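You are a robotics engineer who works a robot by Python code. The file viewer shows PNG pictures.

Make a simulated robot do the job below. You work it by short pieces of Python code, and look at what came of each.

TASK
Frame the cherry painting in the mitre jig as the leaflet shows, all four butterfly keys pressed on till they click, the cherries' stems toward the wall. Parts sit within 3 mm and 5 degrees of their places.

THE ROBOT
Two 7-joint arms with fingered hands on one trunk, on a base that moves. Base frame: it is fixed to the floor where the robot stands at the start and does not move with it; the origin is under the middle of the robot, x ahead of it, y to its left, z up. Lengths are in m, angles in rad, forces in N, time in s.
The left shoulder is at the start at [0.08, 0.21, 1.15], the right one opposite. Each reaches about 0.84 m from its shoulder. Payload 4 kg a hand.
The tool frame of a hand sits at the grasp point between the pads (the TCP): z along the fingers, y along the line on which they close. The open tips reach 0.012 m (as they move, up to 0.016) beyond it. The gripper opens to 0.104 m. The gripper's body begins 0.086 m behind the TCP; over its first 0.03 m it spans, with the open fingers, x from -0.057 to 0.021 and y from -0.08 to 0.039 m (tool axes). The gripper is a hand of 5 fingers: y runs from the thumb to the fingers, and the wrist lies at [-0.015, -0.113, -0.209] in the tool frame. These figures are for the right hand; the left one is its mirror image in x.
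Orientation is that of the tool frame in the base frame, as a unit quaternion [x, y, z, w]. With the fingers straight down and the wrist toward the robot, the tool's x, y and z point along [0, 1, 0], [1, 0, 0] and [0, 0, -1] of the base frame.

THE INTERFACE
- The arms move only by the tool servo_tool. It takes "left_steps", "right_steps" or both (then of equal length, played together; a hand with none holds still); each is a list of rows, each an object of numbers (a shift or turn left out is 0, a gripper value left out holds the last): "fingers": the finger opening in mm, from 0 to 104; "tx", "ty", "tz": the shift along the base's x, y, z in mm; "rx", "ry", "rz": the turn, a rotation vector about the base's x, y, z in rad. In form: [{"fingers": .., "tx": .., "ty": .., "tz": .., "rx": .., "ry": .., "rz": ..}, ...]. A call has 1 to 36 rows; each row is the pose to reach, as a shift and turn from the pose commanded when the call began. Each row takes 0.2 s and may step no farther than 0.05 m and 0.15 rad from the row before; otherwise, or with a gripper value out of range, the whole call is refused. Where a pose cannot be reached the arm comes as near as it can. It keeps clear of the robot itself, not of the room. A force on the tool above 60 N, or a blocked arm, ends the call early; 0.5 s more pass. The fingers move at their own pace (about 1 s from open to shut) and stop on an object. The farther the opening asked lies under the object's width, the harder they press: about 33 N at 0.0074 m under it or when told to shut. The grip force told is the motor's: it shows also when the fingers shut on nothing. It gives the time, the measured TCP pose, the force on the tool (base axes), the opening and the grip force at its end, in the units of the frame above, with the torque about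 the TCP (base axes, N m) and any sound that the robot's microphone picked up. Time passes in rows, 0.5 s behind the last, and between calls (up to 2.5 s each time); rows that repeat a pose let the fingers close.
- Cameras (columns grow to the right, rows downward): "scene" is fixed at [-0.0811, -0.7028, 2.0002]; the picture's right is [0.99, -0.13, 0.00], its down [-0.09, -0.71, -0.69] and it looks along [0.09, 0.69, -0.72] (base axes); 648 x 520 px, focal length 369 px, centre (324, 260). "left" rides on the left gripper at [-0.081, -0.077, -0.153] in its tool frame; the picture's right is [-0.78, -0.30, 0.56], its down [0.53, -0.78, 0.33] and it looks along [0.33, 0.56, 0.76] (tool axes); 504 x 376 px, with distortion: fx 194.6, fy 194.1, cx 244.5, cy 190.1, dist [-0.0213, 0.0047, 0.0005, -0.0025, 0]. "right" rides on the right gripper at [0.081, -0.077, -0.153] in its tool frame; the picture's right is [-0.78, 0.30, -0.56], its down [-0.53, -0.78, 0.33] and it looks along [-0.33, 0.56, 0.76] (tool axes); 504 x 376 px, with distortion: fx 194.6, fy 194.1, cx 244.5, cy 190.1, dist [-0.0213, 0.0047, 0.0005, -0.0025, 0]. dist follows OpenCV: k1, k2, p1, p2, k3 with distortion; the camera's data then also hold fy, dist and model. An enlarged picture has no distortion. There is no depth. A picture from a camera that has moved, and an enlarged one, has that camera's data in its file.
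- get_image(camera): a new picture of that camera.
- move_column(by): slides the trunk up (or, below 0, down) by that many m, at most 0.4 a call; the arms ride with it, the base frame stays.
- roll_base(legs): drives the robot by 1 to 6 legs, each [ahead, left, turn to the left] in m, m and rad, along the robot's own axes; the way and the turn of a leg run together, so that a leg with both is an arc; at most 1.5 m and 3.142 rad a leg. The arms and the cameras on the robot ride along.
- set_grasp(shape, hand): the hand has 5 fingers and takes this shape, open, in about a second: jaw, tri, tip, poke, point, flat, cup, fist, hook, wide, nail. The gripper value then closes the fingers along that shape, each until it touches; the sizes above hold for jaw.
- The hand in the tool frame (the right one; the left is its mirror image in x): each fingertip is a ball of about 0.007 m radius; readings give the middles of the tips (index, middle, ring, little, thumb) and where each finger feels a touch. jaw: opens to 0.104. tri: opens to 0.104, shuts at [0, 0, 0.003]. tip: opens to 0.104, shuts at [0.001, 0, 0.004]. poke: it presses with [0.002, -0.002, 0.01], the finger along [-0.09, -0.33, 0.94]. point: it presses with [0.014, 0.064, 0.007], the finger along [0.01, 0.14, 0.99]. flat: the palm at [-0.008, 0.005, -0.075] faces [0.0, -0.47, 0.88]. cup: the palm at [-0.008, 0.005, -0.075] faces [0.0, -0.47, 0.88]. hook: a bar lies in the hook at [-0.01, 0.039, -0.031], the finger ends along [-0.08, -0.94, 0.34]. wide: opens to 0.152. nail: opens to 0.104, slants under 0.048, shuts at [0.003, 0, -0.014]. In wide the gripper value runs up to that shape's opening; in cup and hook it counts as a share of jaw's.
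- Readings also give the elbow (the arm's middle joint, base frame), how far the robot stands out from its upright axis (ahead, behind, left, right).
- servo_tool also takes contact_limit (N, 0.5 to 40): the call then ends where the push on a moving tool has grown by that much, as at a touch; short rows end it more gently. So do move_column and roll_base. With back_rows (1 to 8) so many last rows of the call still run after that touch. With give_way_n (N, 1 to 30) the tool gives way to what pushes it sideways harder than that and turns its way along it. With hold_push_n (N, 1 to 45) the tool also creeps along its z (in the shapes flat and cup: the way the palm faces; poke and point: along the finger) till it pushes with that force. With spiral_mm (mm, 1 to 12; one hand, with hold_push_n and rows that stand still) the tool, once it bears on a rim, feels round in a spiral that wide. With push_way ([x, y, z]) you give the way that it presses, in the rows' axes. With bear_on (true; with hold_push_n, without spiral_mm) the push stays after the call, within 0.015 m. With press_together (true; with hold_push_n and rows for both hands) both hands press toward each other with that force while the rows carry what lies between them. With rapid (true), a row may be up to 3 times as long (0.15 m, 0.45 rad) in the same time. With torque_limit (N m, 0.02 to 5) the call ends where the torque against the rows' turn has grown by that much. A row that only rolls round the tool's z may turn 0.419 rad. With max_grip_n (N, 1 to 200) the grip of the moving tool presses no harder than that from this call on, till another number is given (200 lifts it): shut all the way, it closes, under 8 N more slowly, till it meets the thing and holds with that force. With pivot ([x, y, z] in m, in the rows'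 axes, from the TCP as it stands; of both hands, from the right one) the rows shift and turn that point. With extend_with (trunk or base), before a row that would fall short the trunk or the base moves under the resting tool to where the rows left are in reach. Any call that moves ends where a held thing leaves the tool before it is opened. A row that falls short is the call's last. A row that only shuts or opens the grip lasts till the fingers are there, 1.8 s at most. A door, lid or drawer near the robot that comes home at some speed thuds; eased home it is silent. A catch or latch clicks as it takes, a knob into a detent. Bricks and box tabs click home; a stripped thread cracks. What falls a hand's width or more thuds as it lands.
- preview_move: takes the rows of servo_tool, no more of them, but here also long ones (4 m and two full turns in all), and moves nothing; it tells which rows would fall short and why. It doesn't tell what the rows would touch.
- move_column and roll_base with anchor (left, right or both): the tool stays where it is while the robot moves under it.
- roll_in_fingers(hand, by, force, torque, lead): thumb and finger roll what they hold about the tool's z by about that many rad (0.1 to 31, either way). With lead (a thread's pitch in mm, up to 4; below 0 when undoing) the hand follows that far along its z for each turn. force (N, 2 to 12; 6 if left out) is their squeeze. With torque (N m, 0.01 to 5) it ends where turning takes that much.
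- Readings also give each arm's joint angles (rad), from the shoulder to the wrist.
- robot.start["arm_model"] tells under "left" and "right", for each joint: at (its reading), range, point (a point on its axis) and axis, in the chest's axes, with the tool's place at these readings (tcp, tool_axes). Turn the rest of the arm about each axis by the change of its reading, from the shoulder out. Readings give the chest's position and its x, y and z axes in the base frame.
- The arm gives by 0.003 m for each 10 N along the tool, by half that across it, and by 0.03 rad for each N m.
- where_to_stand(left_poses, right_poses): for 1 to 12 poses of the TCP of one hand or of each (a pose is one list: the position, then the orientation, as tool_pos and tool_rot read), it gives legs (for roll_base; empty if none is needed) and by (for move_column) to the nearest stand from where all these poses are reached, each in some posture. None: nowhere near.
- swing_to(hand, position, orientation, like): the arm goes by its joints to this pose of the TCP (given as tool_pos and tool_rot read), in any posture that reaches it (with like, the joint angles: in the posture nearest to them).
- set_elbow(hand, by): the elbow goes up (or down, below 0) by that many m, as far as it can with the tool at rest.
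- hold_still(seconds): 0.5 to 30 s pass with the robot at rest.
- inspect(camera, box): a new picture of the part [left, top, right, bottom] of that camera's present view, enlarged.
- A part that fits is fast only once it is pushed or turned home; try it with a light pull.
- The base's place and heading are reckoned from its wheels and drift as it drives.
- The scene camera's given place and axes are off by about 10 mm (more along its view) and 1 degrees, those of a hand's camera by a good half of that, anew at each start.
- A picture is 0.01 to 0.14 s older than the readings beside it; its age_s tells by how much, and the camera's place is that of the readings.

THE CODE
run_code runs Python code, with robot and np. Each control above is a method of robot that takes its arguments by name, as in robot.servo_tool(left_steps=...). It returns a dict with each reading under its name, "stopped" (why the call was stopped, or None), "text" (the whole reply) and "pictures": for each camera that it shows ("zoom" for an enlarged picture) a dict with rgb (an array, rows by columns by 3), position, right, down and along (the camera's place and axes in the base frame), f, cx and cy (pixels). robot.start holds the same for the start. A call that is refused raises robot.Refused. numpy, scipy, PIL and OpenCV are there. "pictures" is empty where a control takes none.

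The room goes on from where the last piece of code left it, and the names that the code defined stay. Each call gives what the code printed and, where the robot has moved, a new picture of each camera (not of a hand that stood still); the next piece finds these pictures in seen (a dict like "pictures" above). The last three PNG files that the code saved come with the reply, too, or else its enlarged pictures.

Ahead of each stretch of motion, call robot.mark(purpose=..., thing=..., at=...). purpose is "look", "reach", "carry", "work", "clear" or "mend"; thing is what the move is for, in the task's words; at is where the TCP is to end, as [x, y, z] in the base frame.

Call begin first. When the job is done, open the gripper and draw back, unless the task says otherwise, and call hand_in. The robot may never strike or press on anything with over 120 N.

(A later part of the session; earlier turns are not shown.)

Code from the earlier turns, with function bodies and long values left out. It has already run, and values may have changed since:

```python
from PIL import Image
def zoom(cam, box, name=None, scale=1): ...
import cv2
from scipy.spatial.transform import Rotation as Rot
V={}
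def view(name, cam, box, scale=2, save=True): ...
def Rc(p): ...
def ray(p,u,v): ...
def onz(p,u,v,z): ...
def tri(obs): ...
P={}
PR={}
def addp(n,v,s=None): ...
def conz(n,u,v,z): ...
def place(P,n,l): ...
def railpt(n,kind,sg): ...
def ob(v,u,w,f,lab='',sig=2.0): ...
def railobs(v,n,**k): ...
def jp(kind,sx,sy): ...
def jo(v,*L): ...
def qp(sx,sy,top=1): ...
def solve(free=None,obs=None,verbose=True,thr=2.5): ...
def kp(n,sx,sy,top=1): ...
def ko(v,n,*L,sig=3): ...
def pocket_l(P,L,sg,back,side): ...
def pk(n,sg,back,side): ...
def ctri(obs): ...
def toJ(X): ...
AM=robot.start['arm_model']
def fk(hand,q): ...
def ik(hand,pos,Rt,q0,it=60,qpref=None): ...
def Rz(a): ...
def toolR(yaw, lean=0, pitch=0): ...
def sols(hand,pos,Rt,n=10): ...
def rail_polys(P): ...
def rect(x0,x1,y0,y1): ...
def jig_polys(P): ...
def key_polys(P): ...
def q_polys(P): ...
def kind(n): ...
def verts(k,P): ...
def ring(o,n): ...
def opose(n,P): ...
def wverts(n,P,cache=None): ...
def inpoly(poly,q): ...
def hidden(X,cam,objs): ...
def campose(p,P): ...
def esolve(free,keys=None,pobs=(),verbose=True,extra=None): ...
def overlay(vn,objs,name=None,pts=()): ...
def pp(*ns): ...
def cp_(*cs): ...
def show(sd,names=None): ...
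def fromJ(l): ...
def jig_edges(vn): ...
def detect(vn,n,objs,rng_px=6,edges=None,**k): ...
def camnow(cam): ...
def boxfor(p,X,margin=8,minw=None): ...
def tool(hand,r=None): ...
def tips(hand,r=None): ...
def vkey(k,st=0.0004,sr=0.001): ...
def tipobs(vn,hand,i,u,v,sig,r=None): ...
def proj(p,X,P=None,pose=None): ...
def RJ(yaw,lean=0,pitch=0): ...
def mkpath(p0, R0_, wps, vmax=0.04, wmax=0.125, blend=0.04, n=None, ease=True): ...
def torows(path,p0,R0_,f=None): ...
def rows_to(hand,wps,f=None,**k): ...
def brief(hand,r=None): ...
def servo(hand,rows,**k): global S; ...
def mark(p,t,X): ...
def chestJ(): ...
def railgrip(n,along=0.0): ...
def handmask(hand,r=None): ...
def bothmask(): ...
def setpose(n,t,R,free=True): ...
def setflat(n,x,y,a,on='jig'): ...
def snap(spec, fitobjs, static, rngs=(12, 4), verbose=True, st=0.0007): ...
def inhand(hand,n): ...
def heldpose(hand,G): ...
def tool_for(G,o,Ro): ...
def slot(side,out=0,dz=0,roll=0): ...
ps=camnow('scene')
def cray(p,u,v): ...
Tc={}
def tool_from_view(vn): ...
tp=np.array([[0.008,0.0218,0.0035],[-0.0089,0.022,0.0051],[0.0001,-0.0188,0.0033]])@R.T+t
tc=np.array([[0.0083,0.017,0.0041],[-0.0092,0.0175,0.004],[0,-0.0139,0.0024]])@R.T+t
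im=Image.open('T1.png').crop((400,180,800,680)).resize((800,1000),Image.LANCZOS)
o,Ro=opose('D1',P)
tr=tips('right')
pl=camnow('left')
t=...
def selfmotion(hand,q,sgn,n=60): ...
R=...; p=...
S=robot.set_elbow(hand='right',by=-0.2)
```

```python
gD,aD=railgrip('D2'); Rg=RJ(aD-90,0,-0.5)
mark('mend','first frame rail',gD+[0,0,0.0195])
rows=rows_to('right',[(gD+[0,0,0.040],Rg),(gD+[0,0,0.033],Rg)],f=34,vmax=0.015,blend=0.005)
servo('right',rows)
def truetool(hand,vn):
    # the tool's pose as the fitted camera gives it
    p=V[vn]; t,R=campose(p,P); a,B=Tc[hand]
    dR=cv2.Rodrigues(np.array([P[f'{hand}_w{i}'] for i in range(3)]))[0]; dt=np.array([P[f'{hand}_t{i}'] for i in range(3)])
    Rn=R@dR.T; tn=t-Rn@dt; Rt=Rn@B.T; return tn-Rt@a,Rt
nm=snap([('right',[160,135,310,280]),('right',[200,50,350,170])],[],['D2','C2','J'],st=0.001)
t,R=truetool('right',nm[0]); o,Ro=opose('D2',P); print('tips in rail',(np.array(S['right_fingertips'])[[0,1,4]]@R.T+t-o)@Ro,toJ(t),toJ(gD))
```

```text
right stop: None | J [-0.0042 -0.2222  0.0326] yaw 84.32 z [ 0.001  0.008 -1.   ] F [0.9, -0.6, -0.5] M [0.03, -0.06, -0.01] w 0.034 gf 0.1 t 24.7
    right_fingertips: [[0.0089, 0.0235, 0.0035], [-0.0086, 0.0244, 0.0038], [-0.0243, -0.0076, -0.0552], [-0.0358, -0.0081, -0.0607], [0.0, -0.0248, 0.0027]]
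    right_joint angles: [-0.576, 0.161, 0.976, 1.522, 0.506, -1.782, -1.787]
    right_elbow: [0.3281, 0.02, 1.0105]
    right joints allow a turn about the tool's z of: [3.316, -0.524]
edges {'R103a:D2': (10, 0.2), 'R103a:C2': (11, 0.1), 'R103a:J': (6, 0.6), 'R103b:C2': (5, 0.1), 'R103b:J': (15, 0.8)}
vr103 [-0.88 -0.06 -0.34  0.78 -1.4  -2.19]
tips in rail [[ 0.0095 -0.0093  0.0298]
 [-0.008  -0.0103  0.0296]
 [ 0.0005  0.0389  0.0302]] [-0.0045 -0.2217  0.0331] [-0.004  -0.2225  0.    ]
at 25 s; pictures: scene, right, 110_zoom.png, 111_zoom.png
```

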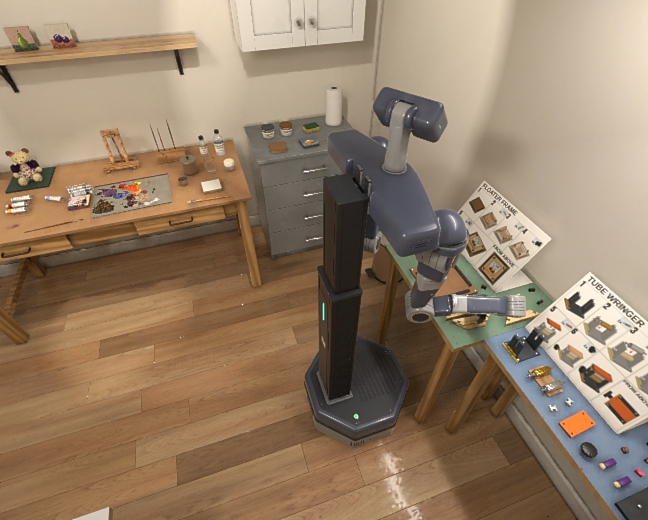

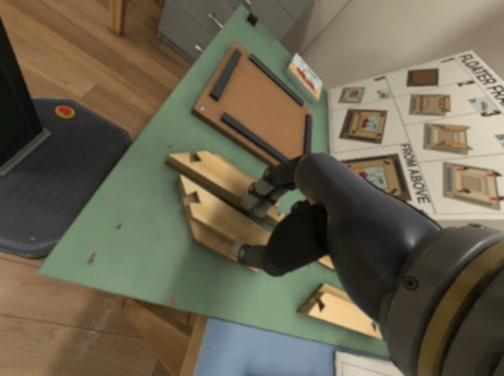

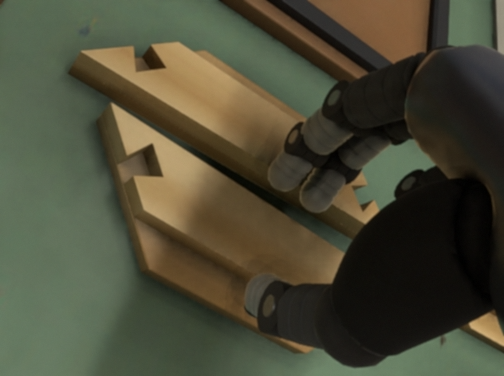

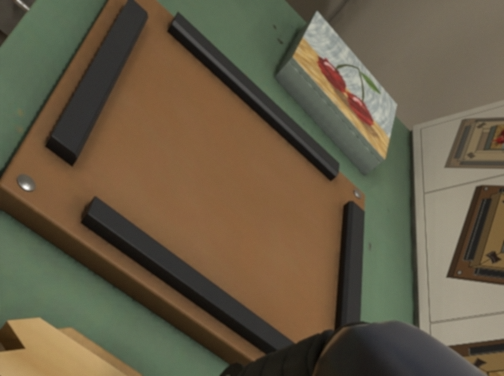

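```python
t,R=tool('right'); d=Ro[:,1]*0.0009
rows=rows_to('right',[(t+d+[0,0,-0.004],R),(t+d+[0,0,-0.0148],R)],vmax=0.003,blend=0.001)
servo('right',rows,contact_limit=2.5)
nm=snap([('right',[160,135,310,280]),('right',[200,50,350,170])],['D2','C2'],['J'],st=0.001)
t,R=truetool('right',nm[0]); o,Ro=opose('D2',P); print('tips in rail',(np.array(S['right_fingertips'])[[0,1,4]]@R.T+t-o)@Ro,toJ(t))
overlay(nm[0],['D2','C2'],'T1',pts=[(x,0.007) for x in np.array(S['right_fingertips'])[[0,1,4]]@R.T+t])
```

```text
right stop: stopped in row 7 (right hand): the force on the tool changed by as much as was asked; the commanded pose now lies on the row's line, as far along as the tool got | J [-0.004  -0.2227  0.0241] yaw 84.43 z [ 0.001  0.01  -1.   ] F [-0.8, -0.5, -0.4] M [0.01, -0.01, -0.03] w 0.0338 gf 0.0 t 26.5
    right_fingertips: [[0.0089, 0.0235, 0.0035], [-0.0086, 0.0244, 0.0038], [-0.0243, -0.0076, -0.0552], [-0.0358, -0.0081, -0.0607], [0.0, -0.0248, 0.0027]]
    right_touch: [-, [-0.0091, 0.0344, 0.0051], -, -, -]
    right_joint angles: [-0.565, 0.161, 0.97, 1.491, 0.503, -1.758, -1.808]
    right_elbow: [0.3315, 0.0184, 1.0095]
    right joints allow a turn about the tool's z of: [3.316, -0.524]
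    stopped in row 7 (right hand): the force on the tool changed by as much as was asked; the commanded pose now lies on the row's line, as far along as the tool got
edges {'R104a:D2': (10, 0.2), 'R104a:C2': (11, 0.1), 'R104a:J': (5, 0.8), 'R104b:C2': (5, 0.2), 'R104b:J': (15, 1.0)}
D2 J(mm) [  -1.94 -207.43    0.  ] ang 174.12 tilt [0. 0.] sd [0.33, 0.29, 3.25]
C2 J(mm) [ -19.19 -188.75    0.  ] ang -2.12 tilt [0. 0.] sd [0.3, 0.25, 2.69]
vr104 [-1.02  1.58 -0.07 -0.01 -1.17  1.01]
tips in rail [[ 0.0085 -0.0087  0.0204]
 [-0.009  -0.0097  0.0202]
 [-0.0006  0.0396  0.0209]] [-0.003  -0.2222  0.0238]
at 27 s; pictures: scene, right, T1.png
```

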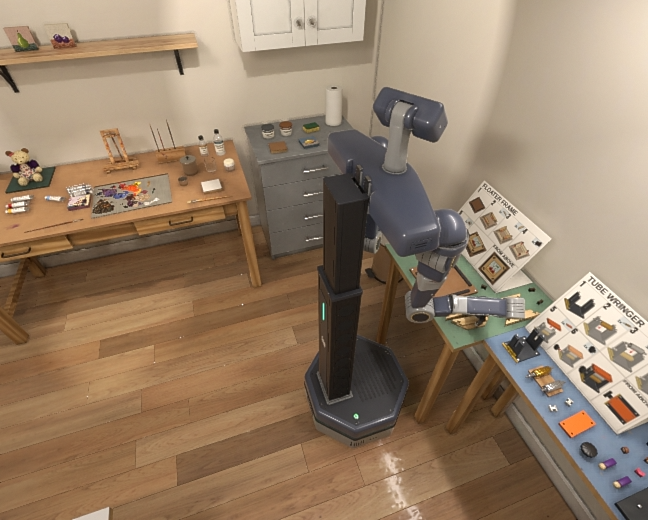

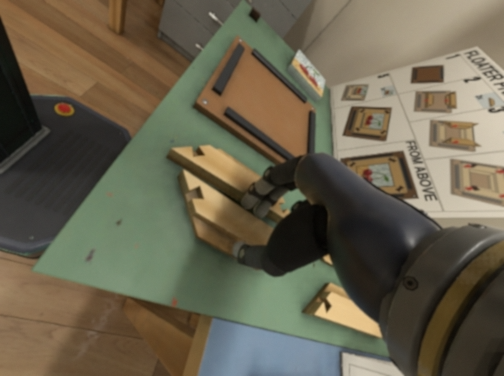

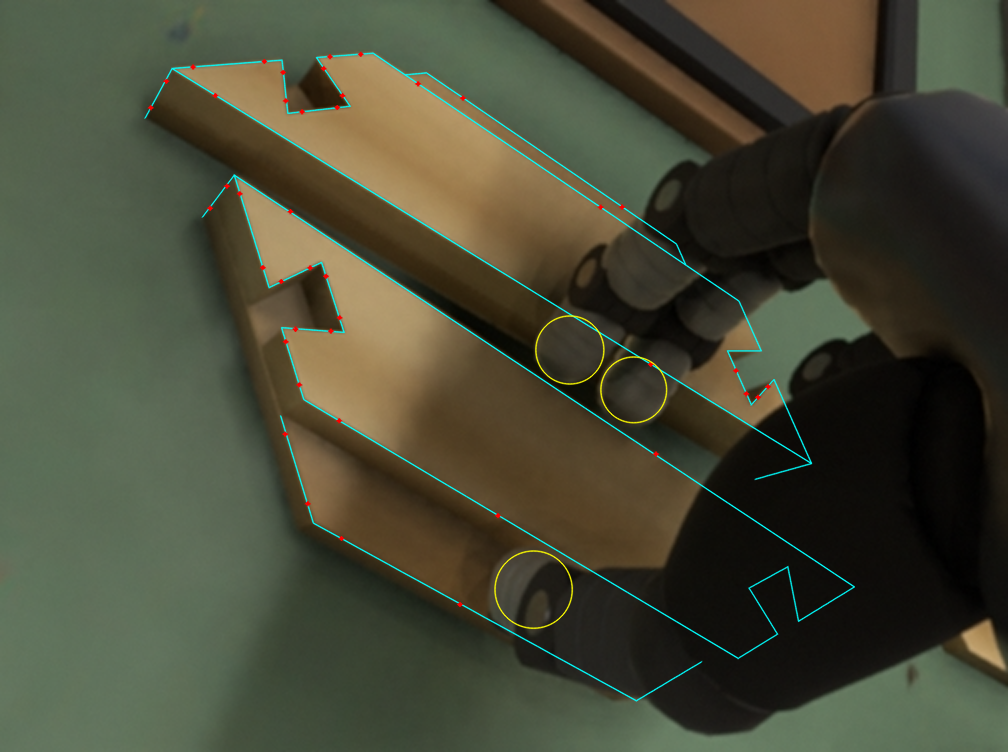

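```python
rows=[dict(tz=-1.2*k) for k in range(1,5)]+[dict(tz=-5.0)]
servo('right',rows,contact_limit=5)
nm=snap([('right',[160,135,310,280]),('right',[200,50,350,170])],['D2','C2'],['J'],st=0.001,verbose=False)
t,R=truetool('right',nm[0]); o,Ro=opose('D2',P); print('tips in rail',(np.array(S['right_fingertips'])[[0,1,4]]@R.T+t-o)@Ro,toJ(t))
```

```text
right stop: stopped in row 5 (right hand): the force on the tool changed by as much as was asked; the commanded pose now lies on the row's line, as far along as the tool got | J [-0.0052 -0.2228  0.0204] yaw 84.55 z [ 0.006  0.011 -1.   ] F [-0.8, -0.7, 2.0] M [0.09, -0.02, -0.01] w 0.035 gf 0.1 t 28.2
    right_fingertips: [[0.0089, 0.0235, 0.0035], [-0.0083, 0.0252, 0.0045], [-0.0243, -0.0076, -0.0552], [-0.0358, -0.0081, -0.0607], [0.0, -0.0248, 0.0027]]
    right_touch: [-, [-0.01, 0.0384, 0.003], -, -, -]
    right_joint angles: [-0.562, 0.159, 0.97, 1.48, 0.506, -1.751, -1.817]
    right_elbow: [0.3315, 0.0184, 1.0095]
    right joints allow a turn about the tool's z of: [3.491, -0.524]
    stopped in row 5 (right hand): the force on the tool changed by as much as was asked; the commanded pose now lies on the row's line, as far along as the tool got
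D2 J(mm) [  -1.81 -207.76    0.  ] ang 174.16 tilt [0. 0.] sd [0.33, 0.3, 3.17]
C2 J(mm) [ -17.95 -186.04    0.  ] ang -1.16 tilt [0. 0.] sd [0.3, 0.26, 2.68]
vr105 [-0.48  1.39  0.26 -0.57 -0.31  0.04]
tips in rail [[ 0.009  -0.0081  0.0175]
 [-0.0082 -0.0099  0.0166]
 [-0.0002  0.0401  0.0178]] [-0.0034 -0.223   0.0208]
at 28 s; pictures: scene, 120_zoom.png, 121_zoom.png
```

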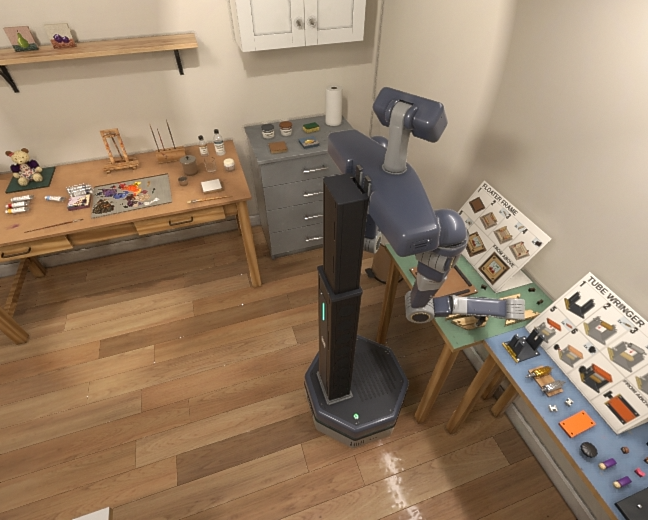

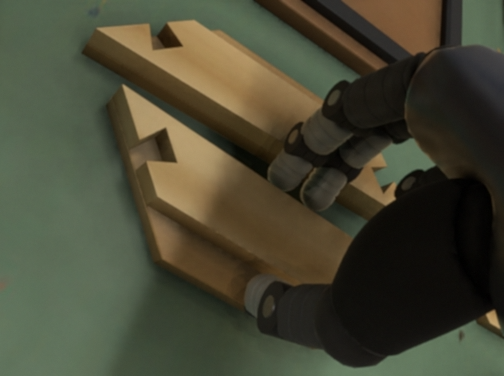

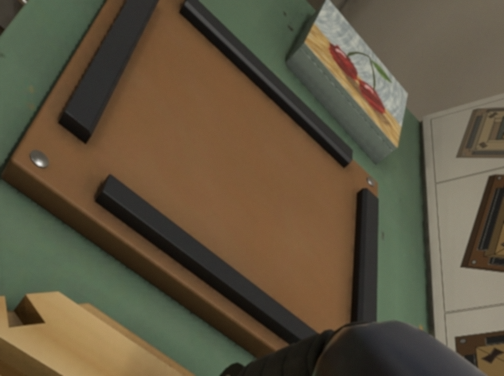

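```python
d=-Ro[:,1]*0.3
rows=[dict(fingers=30.5),dict(tx=d[0],ty=d[1],tz=-1.0),dict(tx=d[0],ty=d[1],tz=-1.9),dict(tx=d[0],ty=d[1],tz=-1.9)]
servo('right',rows,max_grip_n=6)
nm=snap([('right',[160,135,310,280]),('right',[200,50,350,170])],['D2','C2'],['J'],st=0.001,verbose=False)
t,R=truetool('right',nm[0]); o,Ro=opose('D2',P); print('tips in rail',(np.array(S['right_fingertips'])[[0,1,4]]@R.T+t-o)@Ro,toJ(t))
Image.new('RGB',(8,8)).save('T1.png')
```

```text
right stop: None | J [-0.0037 -0.2227  0.0184] yaw 84.55 z [ 0.004  0.012 -1.   ] F [-0.5, 0.9, 2.9] M [0.1, -0.03, 0.0] w 0.0309 gf 0.8 t 29.9
    right_fingertips: [[0.009, 0.022, 0.004], [-0.0086, 0.022, 0.0043], [-0.0238, -0.0073, -0.0575], [-0.0361, -0.0079, -0.0635], [-0.0006, -0.0214, 0.0026]]
    right_touch: [[0.0085, 0.0145, 0.0038], [-0.0076, 0.0381, 0.0008], -, -, [0.0, -0.015, 0.0021]]
    right_joint angles: [-0.562, 0.159, 0.97, 1.477, 0.504, -1.747, -1.819]
    right_elbow: [0.3315, 0.0184, 1.0095]
    right joints allow a turn about the tool's z of: [3.491, -0.698]
D2 J(mm) [  -2.38 -208.02    0.  ] ang 174.27 tilt [0. 0.] sd [0.31, 0.29, 3.22]
C2 J(mm) [ -18.12 -186.09    0.  ] ang -1.27 tilt [0. 0.] sd [0.27, 0.25, 2.69]
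vr106 [-0.12  1.65 -0.63 -1.54 -1.49  0.75]
tips in rail [[ 0.0088 -0.007   0.0158]
 [-0.0088 -0.0071  0.0156]
 [-0.0009  0.0364  0.0169]] [-0.0036 -0.2229  0.0197]
at 30 s; pictures: scene, right, T1.png
```

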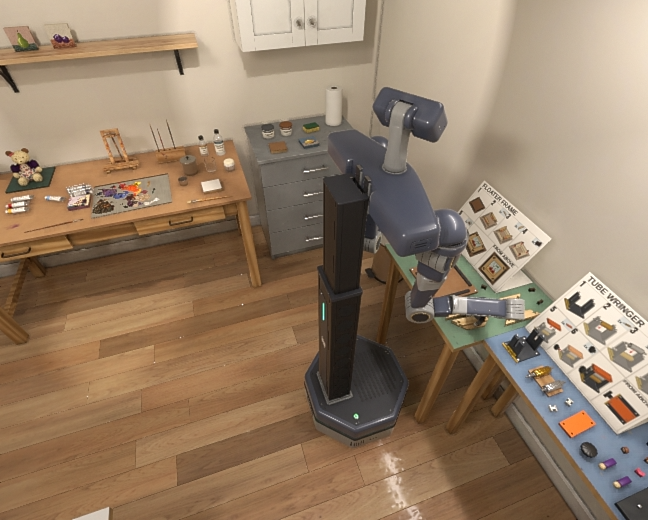

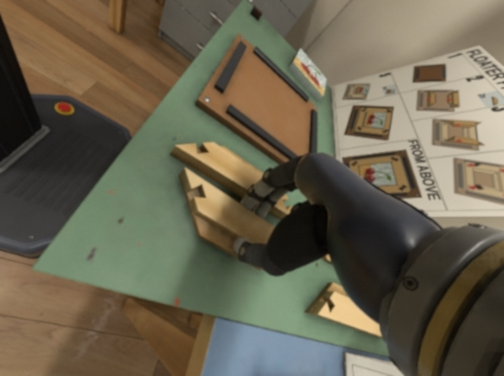

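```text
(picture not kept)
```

```python
rows=[dict(fingers=0),dict(tz=1),dict(tz=3),dict(tz=5),dict(tz=6)]
servo('right',rows,max_grip_n=6)
setpose('D3',*opose('D2',P)); P['D3_z']=0.004; PR['D3_z']=(0.004,0.004)
def railpts(n): return wverts(n,P)
nm=snap([('right',[160,135,310,280]),('right',[200,50,350,170]),('scene',railpts('D3')),('left',[290,0,400,70])],['D3','C2'],['J'],st=0.001)
t,R=truetool('right',nm[0]); o,Ro=opose('D3',P); print('tips in rail',(np.array(S['right_fingertips'])[[0,1,4]]@R.T+t-o)@Ro,toJ(t))
overlay(nm[0],['D3','C2'],'T1',pts=[(x,0.007) for x in np.array(S['right_fingertips'])[[0,1,4]]@R.T+t]); overlay(nm[2],['D3','C2'],'T2')
```

```text
right stop: None | J [-0.0043 -0.2232  0.0238] yaw 84.43 z [ 0.005  0.007 -1.   ] F [0.4, 0.5, -0.4] M [0.0, -0.01, 0.06] w 0.0267 gf 6.0 t 31.4
    right_fingertips: [[0.0083, 0.021, 0.0037], [-0.0091, 0.0207, 0.0037], [-0.0252, -0.0046, -0.0649], [-0.0374, -0.0059, -0.0702], [0.0007, -0.0203, 0.0029]]
    right_touch: [[0.0087, 0.0162, 0.004], [-0.0085, 0.0162, 0.0039], -, -, [-0.0006, -0.015, 0.0033]]
    right_joint angles: [-0.564, 0.157, 0.967, 1.496, 0.506, -1.759, -1.806]
    right_elbow: [0.3289, 0.0165, 1.0104]
    right joints allow a turn about the tool's z of: [3.316, -0.524]
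edges {'R107a:D3': (10, 0.3), 'R107a:C2': (10, 0.1), 'R107a:J': (5, 0.9), 'R107b:C2': (5, 0.1), 'R107b:J': (15, 1.0), 'S107c:D3': (11, 0.2), 'S107c:C2': (3, 0.4), 'S107c:J': (8, 0.4), 'L107d:D3': (7, 0.3), 'L107d:C2': (13, 0.2), 'L107d:J': (8, 0.7)}
D3 J(mm) [  -2.71 -207.41    4.16] ang 174.02 tilt [0.05 0.78] sd [0.25, 0.26, 2.92, 0.25, 8.1, 3.53]
C2 J(mm) [ -18.31 -186.21    0.  ] ang -1.35 tilt [0. 0.] sd [0.16, 0.13, 1.81]
vr107 [-0.79  1.25 -1.07 -1.05 -0.93  0.01]
vl107 [ 0.15 -0.67  0.11  1.38 -0.68  0.28]
tips in rail [[ 0.008  -0.0056  0.0168]
 [-0.0094 -0.0054  0.0167]
 [ 0.0002  0.0356  0.0172]] [-0.0042 -0.2227  0.0244]
at 31 s; pictures: scene, right, T1.png, T2.png
```

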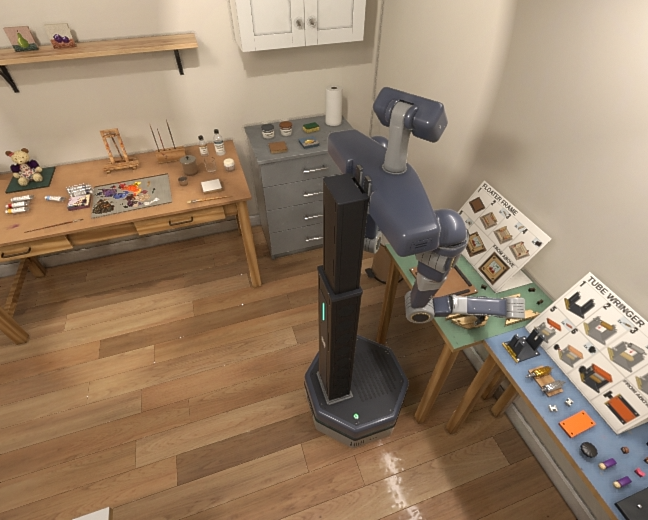

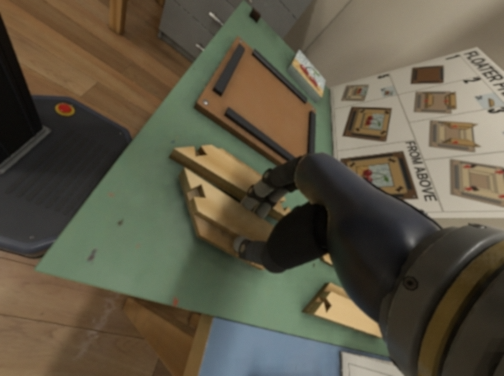

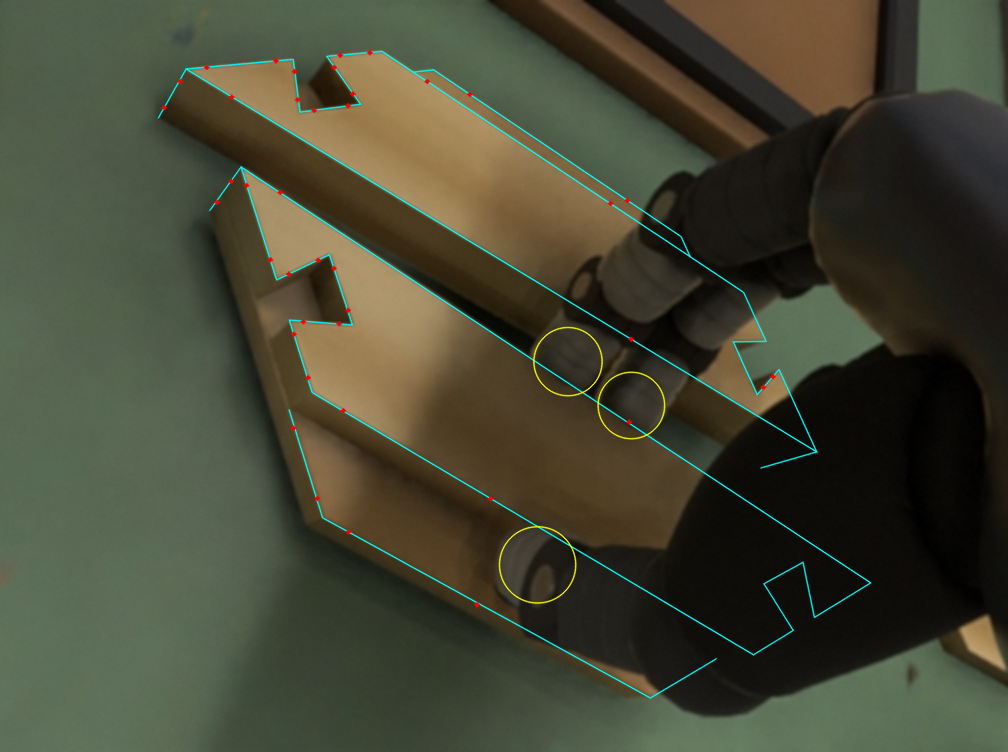

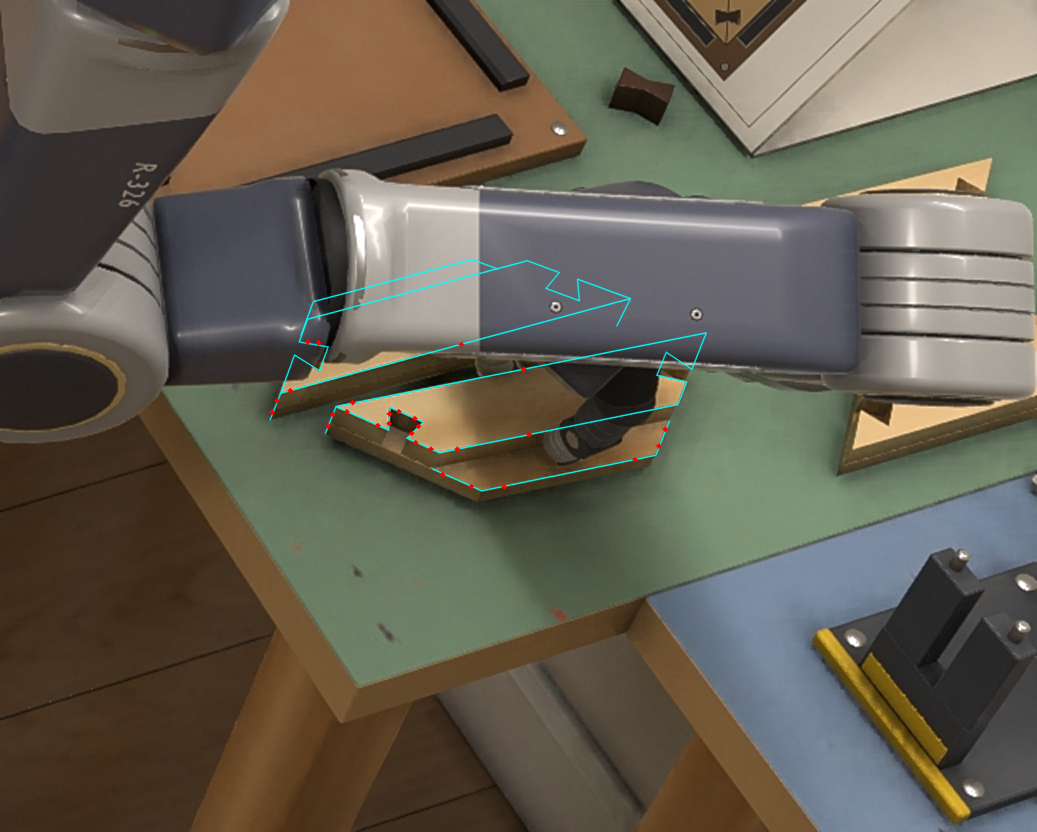

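```python
def rel(hand,vn,n):
    t,R=truetool(hand,vn); o,Ro=opose(n,P); return R.T@(o-t),R.T@Ro
G0=rel('right',nm[0],'D3')
S=robot.hold_still(seconds=2.0); brief('right')
nm=snap([('right',[160,135,310,280]),('right',[200,50,350,170]),('scene',railpts('D3')),('left',[290,0,400,70])],['D3'],['J','C2'],st=0.001,verbose=False)
G=rel('right',nm[0],'D3'); print(G0[0],G[0],Rot.from_matrix(G0[1].T@G[1]).as_rotvec())
a=V['R107a']['rgb'].astype(np.float32).mean(2); b=V[nm[0]]['rgb'].astype(np.float32).mean(2)
for nme,sl in dict(tip=(slice(70,190),slice(95,190)),ledge=(slice(190,290),slice(130,240)),hand=(slice(60,200),slice(300,480))).items():
    M=np.eye(2,3,dtype=np.float32); cv2.findTransformECC(a[sl].copy(),b[sl].copy(),M,cv2.MOTION_TRANSLATION); print(nme,M[:,2])
Image.new('RGB',(8,8)).save('T1.png')
```

```text
right stop: None | J [-0.0043 -0.2232  0.0236] yaw 84.43 z [ 0.005  0.007 -1.   ] F [-0.1, 0.0, -0.9] M [0.0, -0.01, 0.02] w 0.0267 gf 6.2 t 33.4
    right_fingertips: [[0.0083, 0.021, 0.0037], [-0.0091, 0.0207, 0.0037], [-0.025, -0.0037, -0.0648], [-0.0372, -0.0051, -0.07], [0.0007, -0.0203, 0.0029]]
    right_touch: [[0.0088, 0.0158, 0.0039], [-0.0087, 0.0159, 0.0041], -, -, [0.0002, -0.0145, 0.0034]]
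    right_joint angles: [-0.564, 0.157, 0.967, 1.494, 0.506, -1.759, -1.806]
    right_elbow: [0.3289, 0.0165, 1.0104]
D3 J(mm) [  -2.67 -207.41    4.03] ang 174.02 tilt [0.04 0.78] sd [0.19, 0.22, 2.85, 0.24, 7.88, 3.31]
vr108 [-0.75  1.25 -1.09 -1.12 -0.89 -0.01]
vl108 [ 0.13 -0.67  0.17  1.39 -0.67  0.32]
[0.0002 0.0152 0.0204] [0.0002 0.0152 0.0204] [-0.0001  0.0001  0.0005]
tip [ 0.0259 -0.0501]
ledge [0.0602 0.011 ]
hand [0.1444 0.0404]
at 33 s; pictures: scene, T1.png
```

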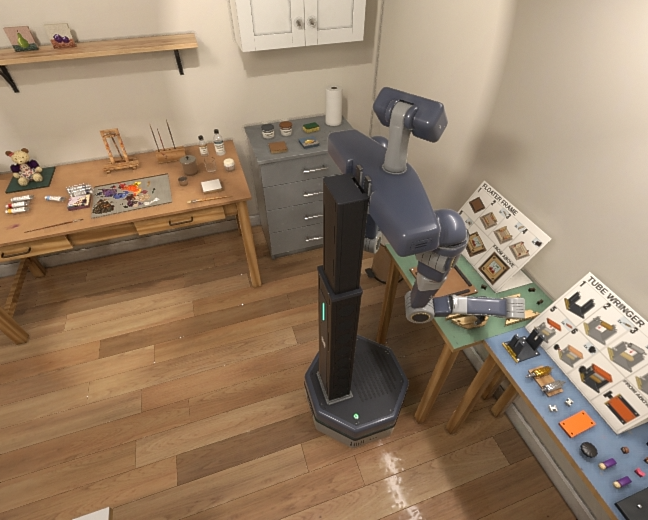

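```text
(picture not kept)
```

```python
def go(hand,rows,check=True,**k):
    if check:
        tx=robot.preview_move(**{hand+'_steps':rows})['text'].split('\n')[0]
        if 'every row is in reach' not in tx: print('NOT MOVED:',tx); return None
    return servo(hand,rows,**k)
tp,Rp=tool_for(G,*slot('far',dz=0.010)); t,R=tool('right')
rows=rows_to('right',[(t+[0,0,0.03],R),(tp+[0,0,0.012],Rp),(tp,Rp)],blend=0.015,vmax=0.02,wmax=0.1)
print(len(rows))
mark('carry','first frame rail to the far side of the jig',tp)
r=go('right',rows)
```

```text
19
right stop: None | J [ 0.0655 -0.0006  0.0412] yaw -0.04 z [ 0.015  0.007 -1.   ] F [-0.4, -0.5, -0.6] M [-0.01, 0.01, -0.02] w 0.0252 gf 6.4 t 37.6
    right_fingertips: [[0.009, 0.0194, 0.0038], [-0.0091, 0.0203, 0.005], [-0.025, -0.0037, -0.0648], [-0.0372, -0.0051, -0.07], [0.0007, -0.0203, 0.0029]]
    right_touch: [[0.0086, 0.0158, 0.0036], [-0.0087, 0.0155, 0.0053], -, -, [0.0003, -0.0145, 0.0024]]
    right_joint angles: [-1.166, 0.243, 0.504, 1.419, -0.548, -1.121, 0.757]
    right_elbow: [0.3168, 0.0379, 1.0126]
    right joints allow a turn about the tool's z of: [2.094, -2.967]
at 38 s; pictures: scene, right
```

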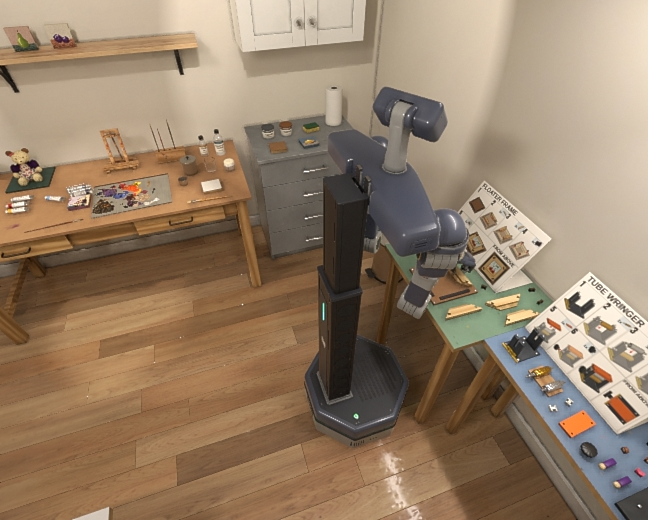

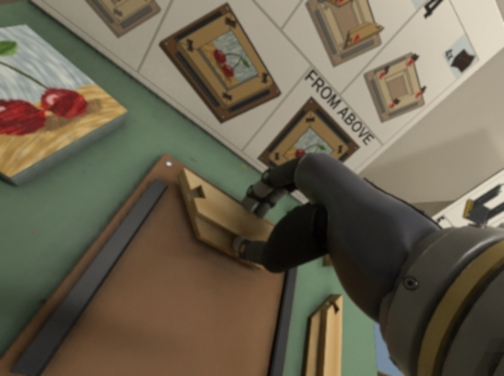

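```python
setpose('F',*heldpose('right',G))
nm=snap([('right',[140,135,300,280]),('right',[0,175,330,376]),('left',railpts('F')),('left',[235,20,405,160])],['F'],['J'],st=0.001)
G1=rel('right',nm[0],'F'); print(G[0],G1[0],np.degrees(Rot.from_matrix(G[1].T@G1[1]).as_rotvec()))
t,R=truetool('right',nm[0]); o,Ro=opose('F',P); print('tips in rail',(np.array(S['right_fingertips'])[[0,1,4]]@R.T+t-o)@Ro,toJ(t))
overlay(nm[0],['F','J'],'T1'); overlay(nm[2],['F','J'],'T2')
```

```text
edges {'R109a:F': (10, 0.2), 'R109a:J': (6, 0.5), 'R109b:F': (10, 0.2), 'R109b:J': (10, 0.3), 'L109c:F': (11, 0.2), 'L109c:J': (5, 0.4), 'L109d:F': (9, 0.2), 'L109d:J': (16, 0.6)}
F J(mm) [81.98  0.39 21.29] ang 90.76 tilt [ 0.67 -1.48] sd [0.24, 0.18, 2.84, 0.3, 6.07, 3.55]
vr109 [ 0.79  0.55 -0.84 -1.76 -2.2  -0.93]
vl109 [ 0.19 -0.99 -0.02  2.07 -1.36 -0.14]
[0.0002 0.0152 0.0204] [0.001  0.0149 0.0213] [ 0.9056 -1.7935  1.2289]
tips in rail [[ 0.0083 -0.0042  0.0174]
 [-0.0098 -0.0048  0.0167]
 [ 0.0006  0.0357  0.0175]] [ 0.0668 -0.0007  0.0424]
at 38 s; pictures: T1.png, T2.png
```

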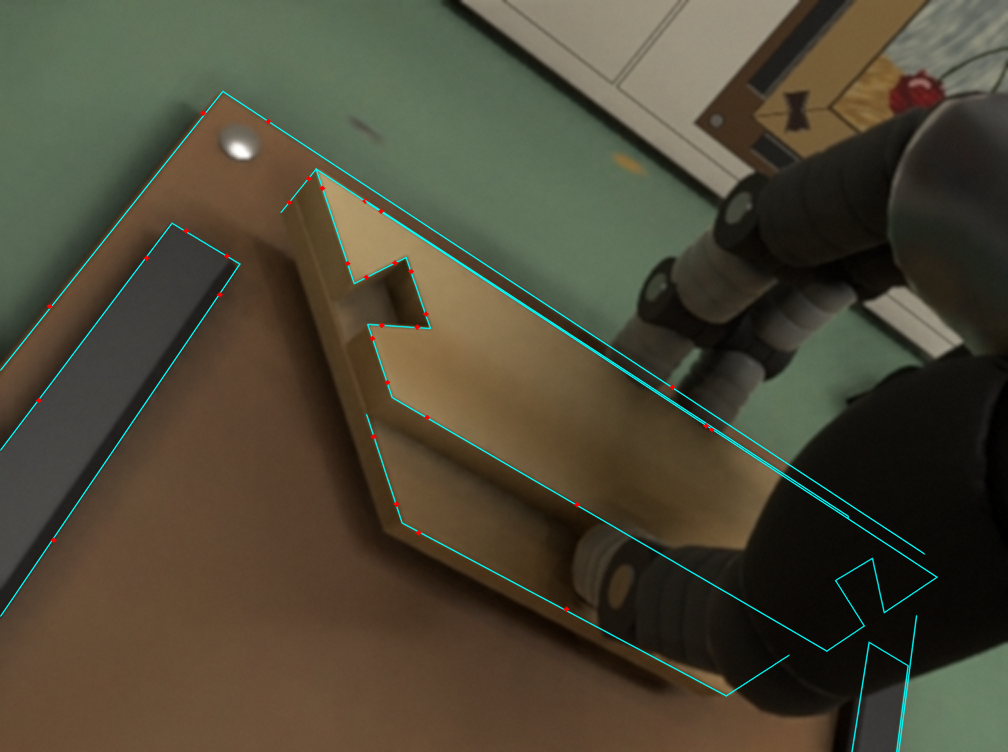

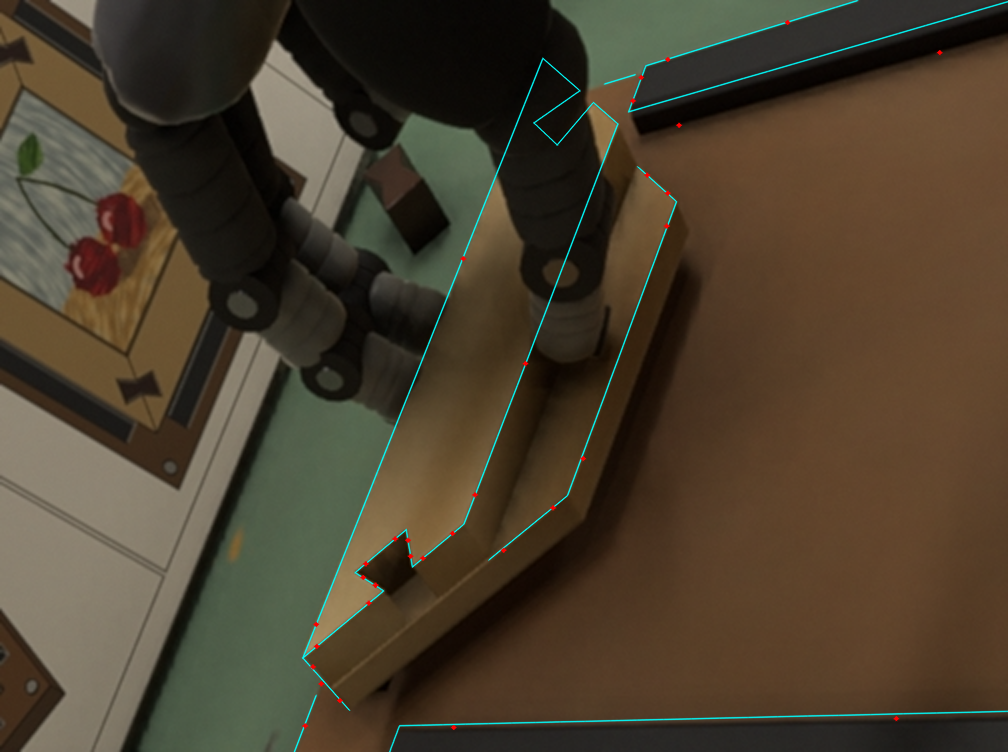

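```python
def corr_rows(hand,n,o2,R2,nrows=None,first=0.5,vmax=0.004):
    # rows that take the held thing n to pose (o2,R2): turn and side shift first, then straight down
    o,Ro=opose(n,P); t,R=tool(hand); dR=R2@Ro.T; t2=o2+dR@(t-o); mid=t2.copy(); mid[2]=t[2]+(t2[2]-t[2])*first
    return torows(mkpath(t,R,[(mid,dR@R),(t2,dR@R)],vmax=vmax,wmax=0.03,blend=0.001,n=nrows),t,R),t2
rows,t2=corr_rows('right','F',*slot('far',dz=0.0003),first=0.3)
mark('carry','first frame rail to the far side of the jig',t2)
servo('right',rows,contact_limit=6)
setpose('F',*heldpose('right',G1))
nm=snap([('right',[140,135,300,280]),('right',[0,175,330,376]),('left',railpts('F')),('left',[235,20,405,160])],['F'],['J'],st=0.001)
G1=rel('right',nm[0],'F')
overlay(nm[0],['F','J'],'T1'); overlay(nm[2],['F','J'],'T2')
```

```text
right stop: None | J [0.0659 0.0006 0.0323] yaw -0.51 z [ 0.022 -0.018 -1.   ] F [0.6, -0.2, 0.5] M [-0.02, -0.01, 0.03] w 0.0267 gf 6.3 t 39.1
    right_fingertips: [[0.009, 0.0194, 0.0038], [-0.0091, 0.0203, 0.005], [-0.025, -0.0037, -0.0648], [-0.0372, -0.0051, -0.07], [0.0018, -0.0205, 0.0032]]
    right_touch: [[0.0097, 0.0147, 0.003], [-0.009, 0.0142, 0.0053], -, -, [0.0013, -0.0148, 0.0031]]
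    right_joint angles: [-1.169, 0.246, 0.496, 1.379, -0.588, -1.105, 0.796]
    right_elbow: [0.3168, 0.0379, 1.0126]
    right joints allow a turn about the tool's z of: [1.92, -2.967]
edges {'R110a:F': (10, 0.1), 'R110a:J': (6, 0.5), 'R110b:F': (10, 0.2), 'R110b:J': (9, 0.3), 'L110c:F': (11, 0.2), 'L110c:J': (6, 0.7), 'L110d:F': (10, 0.2), 'L110d:J': (17, 0.9)}
F J(mm) [82.19 -0.66 12.37] ang 89.55 tilt [-0.41  0.07] sd [0.24, 0.18, 2.83, 0.32, 6.12, 3.75]
vr110 [-0.18 -0.59 -0.13 -1.01 -0.97 -2.18]
vl110 [-0.26 -1.26  0.28  3.36 -2.5   0.39]
at 39 s; pictures: scene, right, T1.png, T2.png
```

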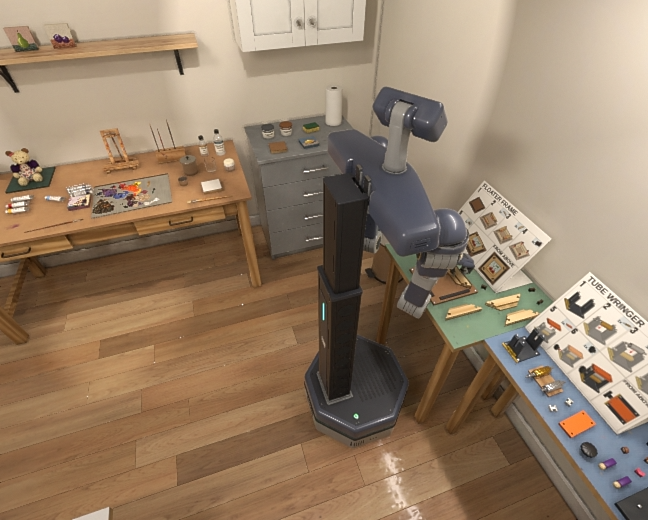

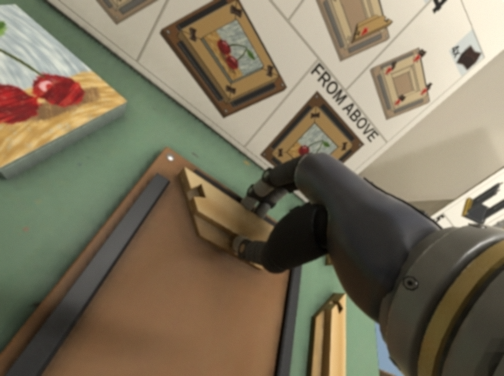

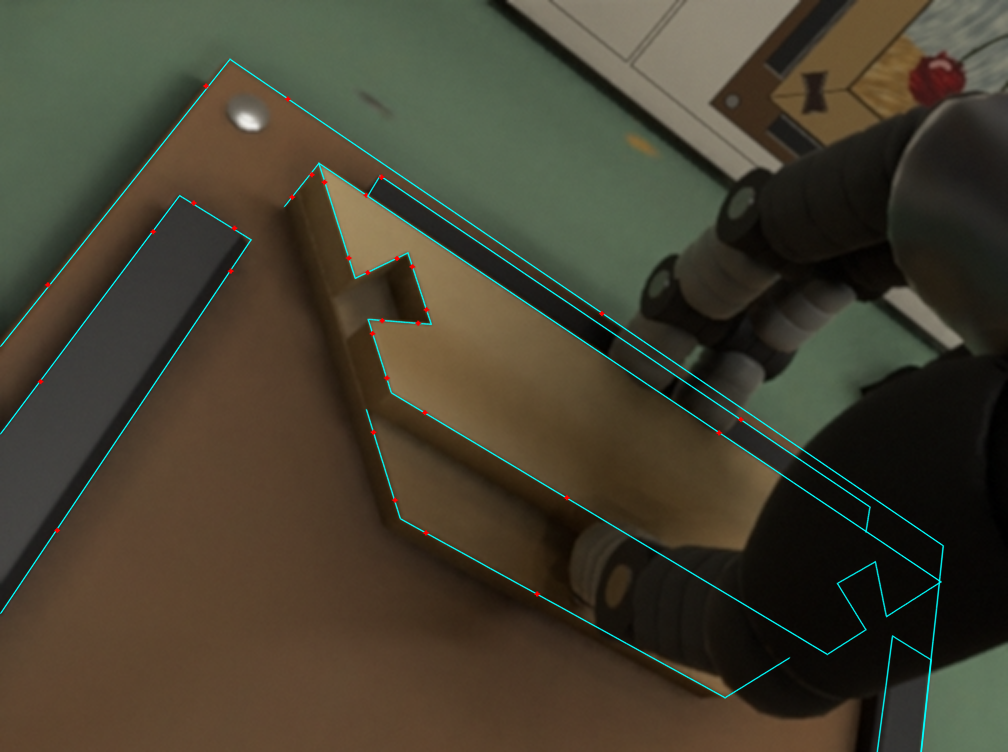

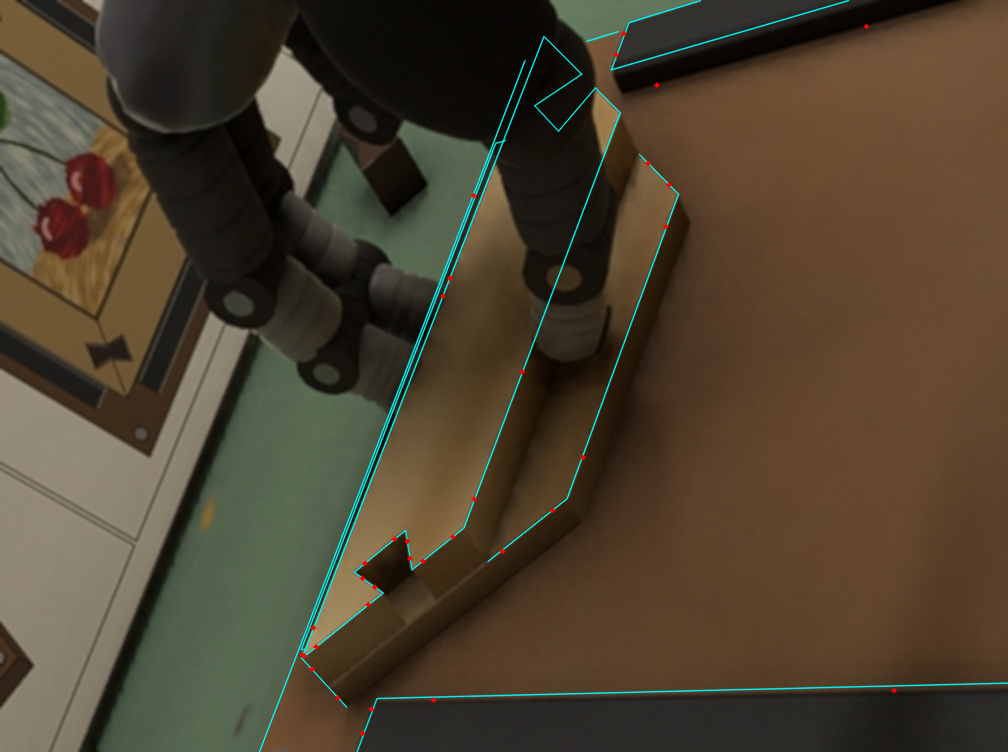

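```python
def trim_rows(hand,n,o2,R2,dz=0.0,nrows=2):
    o,Ro=opose(n,P); t,R=tool(hand); da=np.arctan2(R2[1,0],R2[0,0])-P[n+'_a']; da=(da+np.pi)%(2*np.pi)-np.pi; dR=Rz(da); t2=o2+dR@(t-o); t2[2]=t[2]+dz
    return torows(mkpath(t,R,[(t2,dR@R)],n=nrows,ease=False,blend=1e-5),t,R)
rows=trim_rows('right','F',*slot('far'),dz=-0.0004); print(rows[-1])
servo('right',rows)
spec=[('right',[140,135,300,280]),('right',[0,175,330,376]),('left',railpts('F')),('left',[235,20,405,160])]
nm=snap(spec,['F'],['J'],st=0.001,rngs=(6,4),verbose=False)
Image.new('RGB',(8,8)).save('T1.png')
```

```text
{'tx': -0.3089570939898145, 'ty': 0.4828267266157038, 'tz': -0.40000000000006697, 'rx': -9.738779466901537e-18, 'ry': 1.4799044609867965e-18, 'rz': 0.007910363005969772}
right stop: None | J [0.0654 0.0016 0.0314] yaw 0.14 z [ 0.02  -0.018 -1.   ] F [-0.7, -1.3, 1.9] M [0.03, 0.06, 0.0] w 0.0267 gf 5.9 t 39.9
    right_fingertips: [[0.0093, 0.0215, 0.0041], [-0.0091, 0.0203, 0.005], [-0.025, -0.0037, -0.0648], [-0.0372, -0.0051, -0.07], [0.0018, -0.0205, 0.0032]]
    right_touch: [[0.009, 0.015, 0.0029], [-0.0093, 0.0149, 0.0052], -, -, [0.0024, -0.0161, 0.0048]]
    right_joint angles: [-1.168, 0.25, 0.494, 1.375, -0.585, -1.103, 0.787]
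    right_elbow: [0.3165, 0.0375, 1.0121]
    right joints allow a turn about the tool's z of: [1.92, -2.967]
F J(mm) [82.03  1.04 12.34] ang 89.98 tilt [-0.33  0.07] sd [0.24, 0.18, 2.85, 0.32, 6.2, 3.77]
vr111 [-0.31 -0.16 -0.92  0.1  -0.25 -1.3 ]
vl111 [-0.36 -1.36  0.31  3.58 -2.91  0.55]
at 40 s; pictures: scene, T1.png
```

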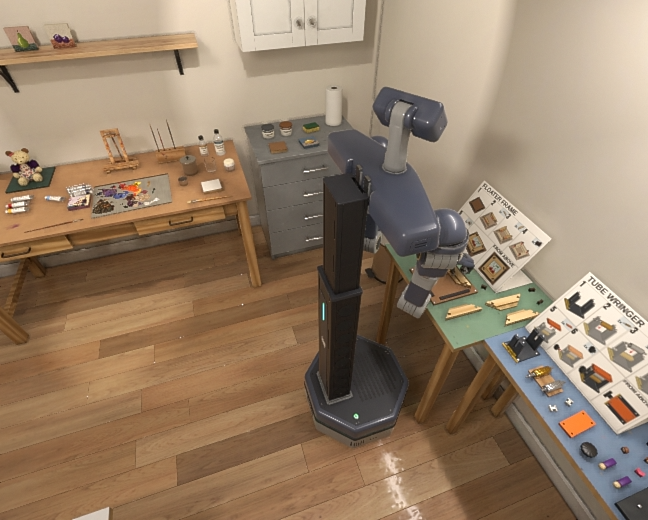

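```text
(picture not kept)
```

```python
def jrow(dx=0,dy=0,dz=0,da=0,**k):
    d=Rz(P['J_a'])@np.array([dx,dy,dz],float); return dict(tx=float(d[0]),ty=float(d[1]),tz=float(d[2]),rz=float(np.radians(da)),**k)
servo('right',[jrow(0,-0.3,0.1),jrow(0,-0.6,0.2)])
nm=snap(spec,['F'],['J'],st=0.001,rngs=(6,4),verbose=False)
Image.new('RGB',(8,8)).save('T1.png')
```

```text
right stop: None | J [0.0655 0.0006 0.0307] yaw 0.06 z [ 0.02  -0.018 -1.   ] F [-0.1, 0.5, 0.0] M [-0.01, 0.01, 0.02] w 0.0267 gf 5.8 t 40.5
    right_fingertips: [[0.0093, 0.0215, 0.0041], [-0.0091, 0.0203, 0.005], [-0.025, -0.0037, -0.0648], [-0.0372, -0.0051, -0.07], [0.0018, -0.0205, 0.0032]]
    right_touch: [[0.0087, 0.0153, 0.0028], [-0.0093, 0.0147, 0.0043], -, -, [0.0013, -0.0154, 0.0033]]
    right_joint angles: [-1.166, 0.246, 0.494, 1.379, -0.581, -1.103, 0.784]
    right_elbow: [0.3165, 0.0375, 1.0121]
    right joints allow a turn about the tool's z of: [1.92, -2.967]
F J(mm) [81.99  0.21 12.54] ang 89.50 tilt [-0.33 -0.  ] sd [0.25, 0.18, 2.9, 0.33, 6.18, 3.85]
vl112 [-0.52 -1.59  0.6   4.72 -3.3   0.46]
vr112 [ 0.21 -0.16  0.1  -0.13 -0.62 -1.68]
at 41 s; pictures: scene, T1.png
```

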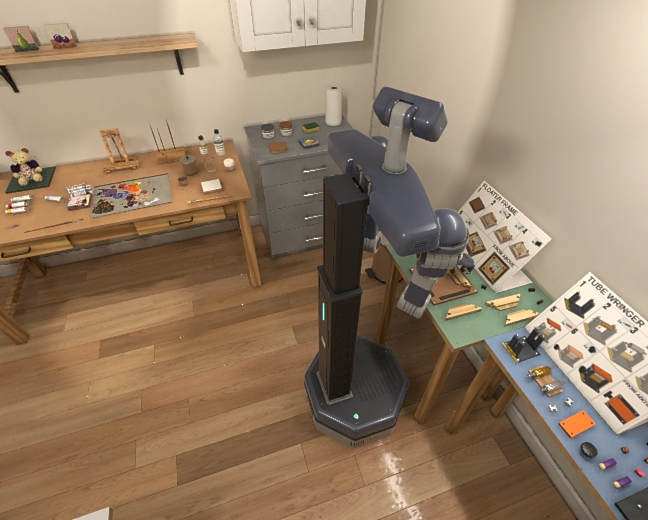

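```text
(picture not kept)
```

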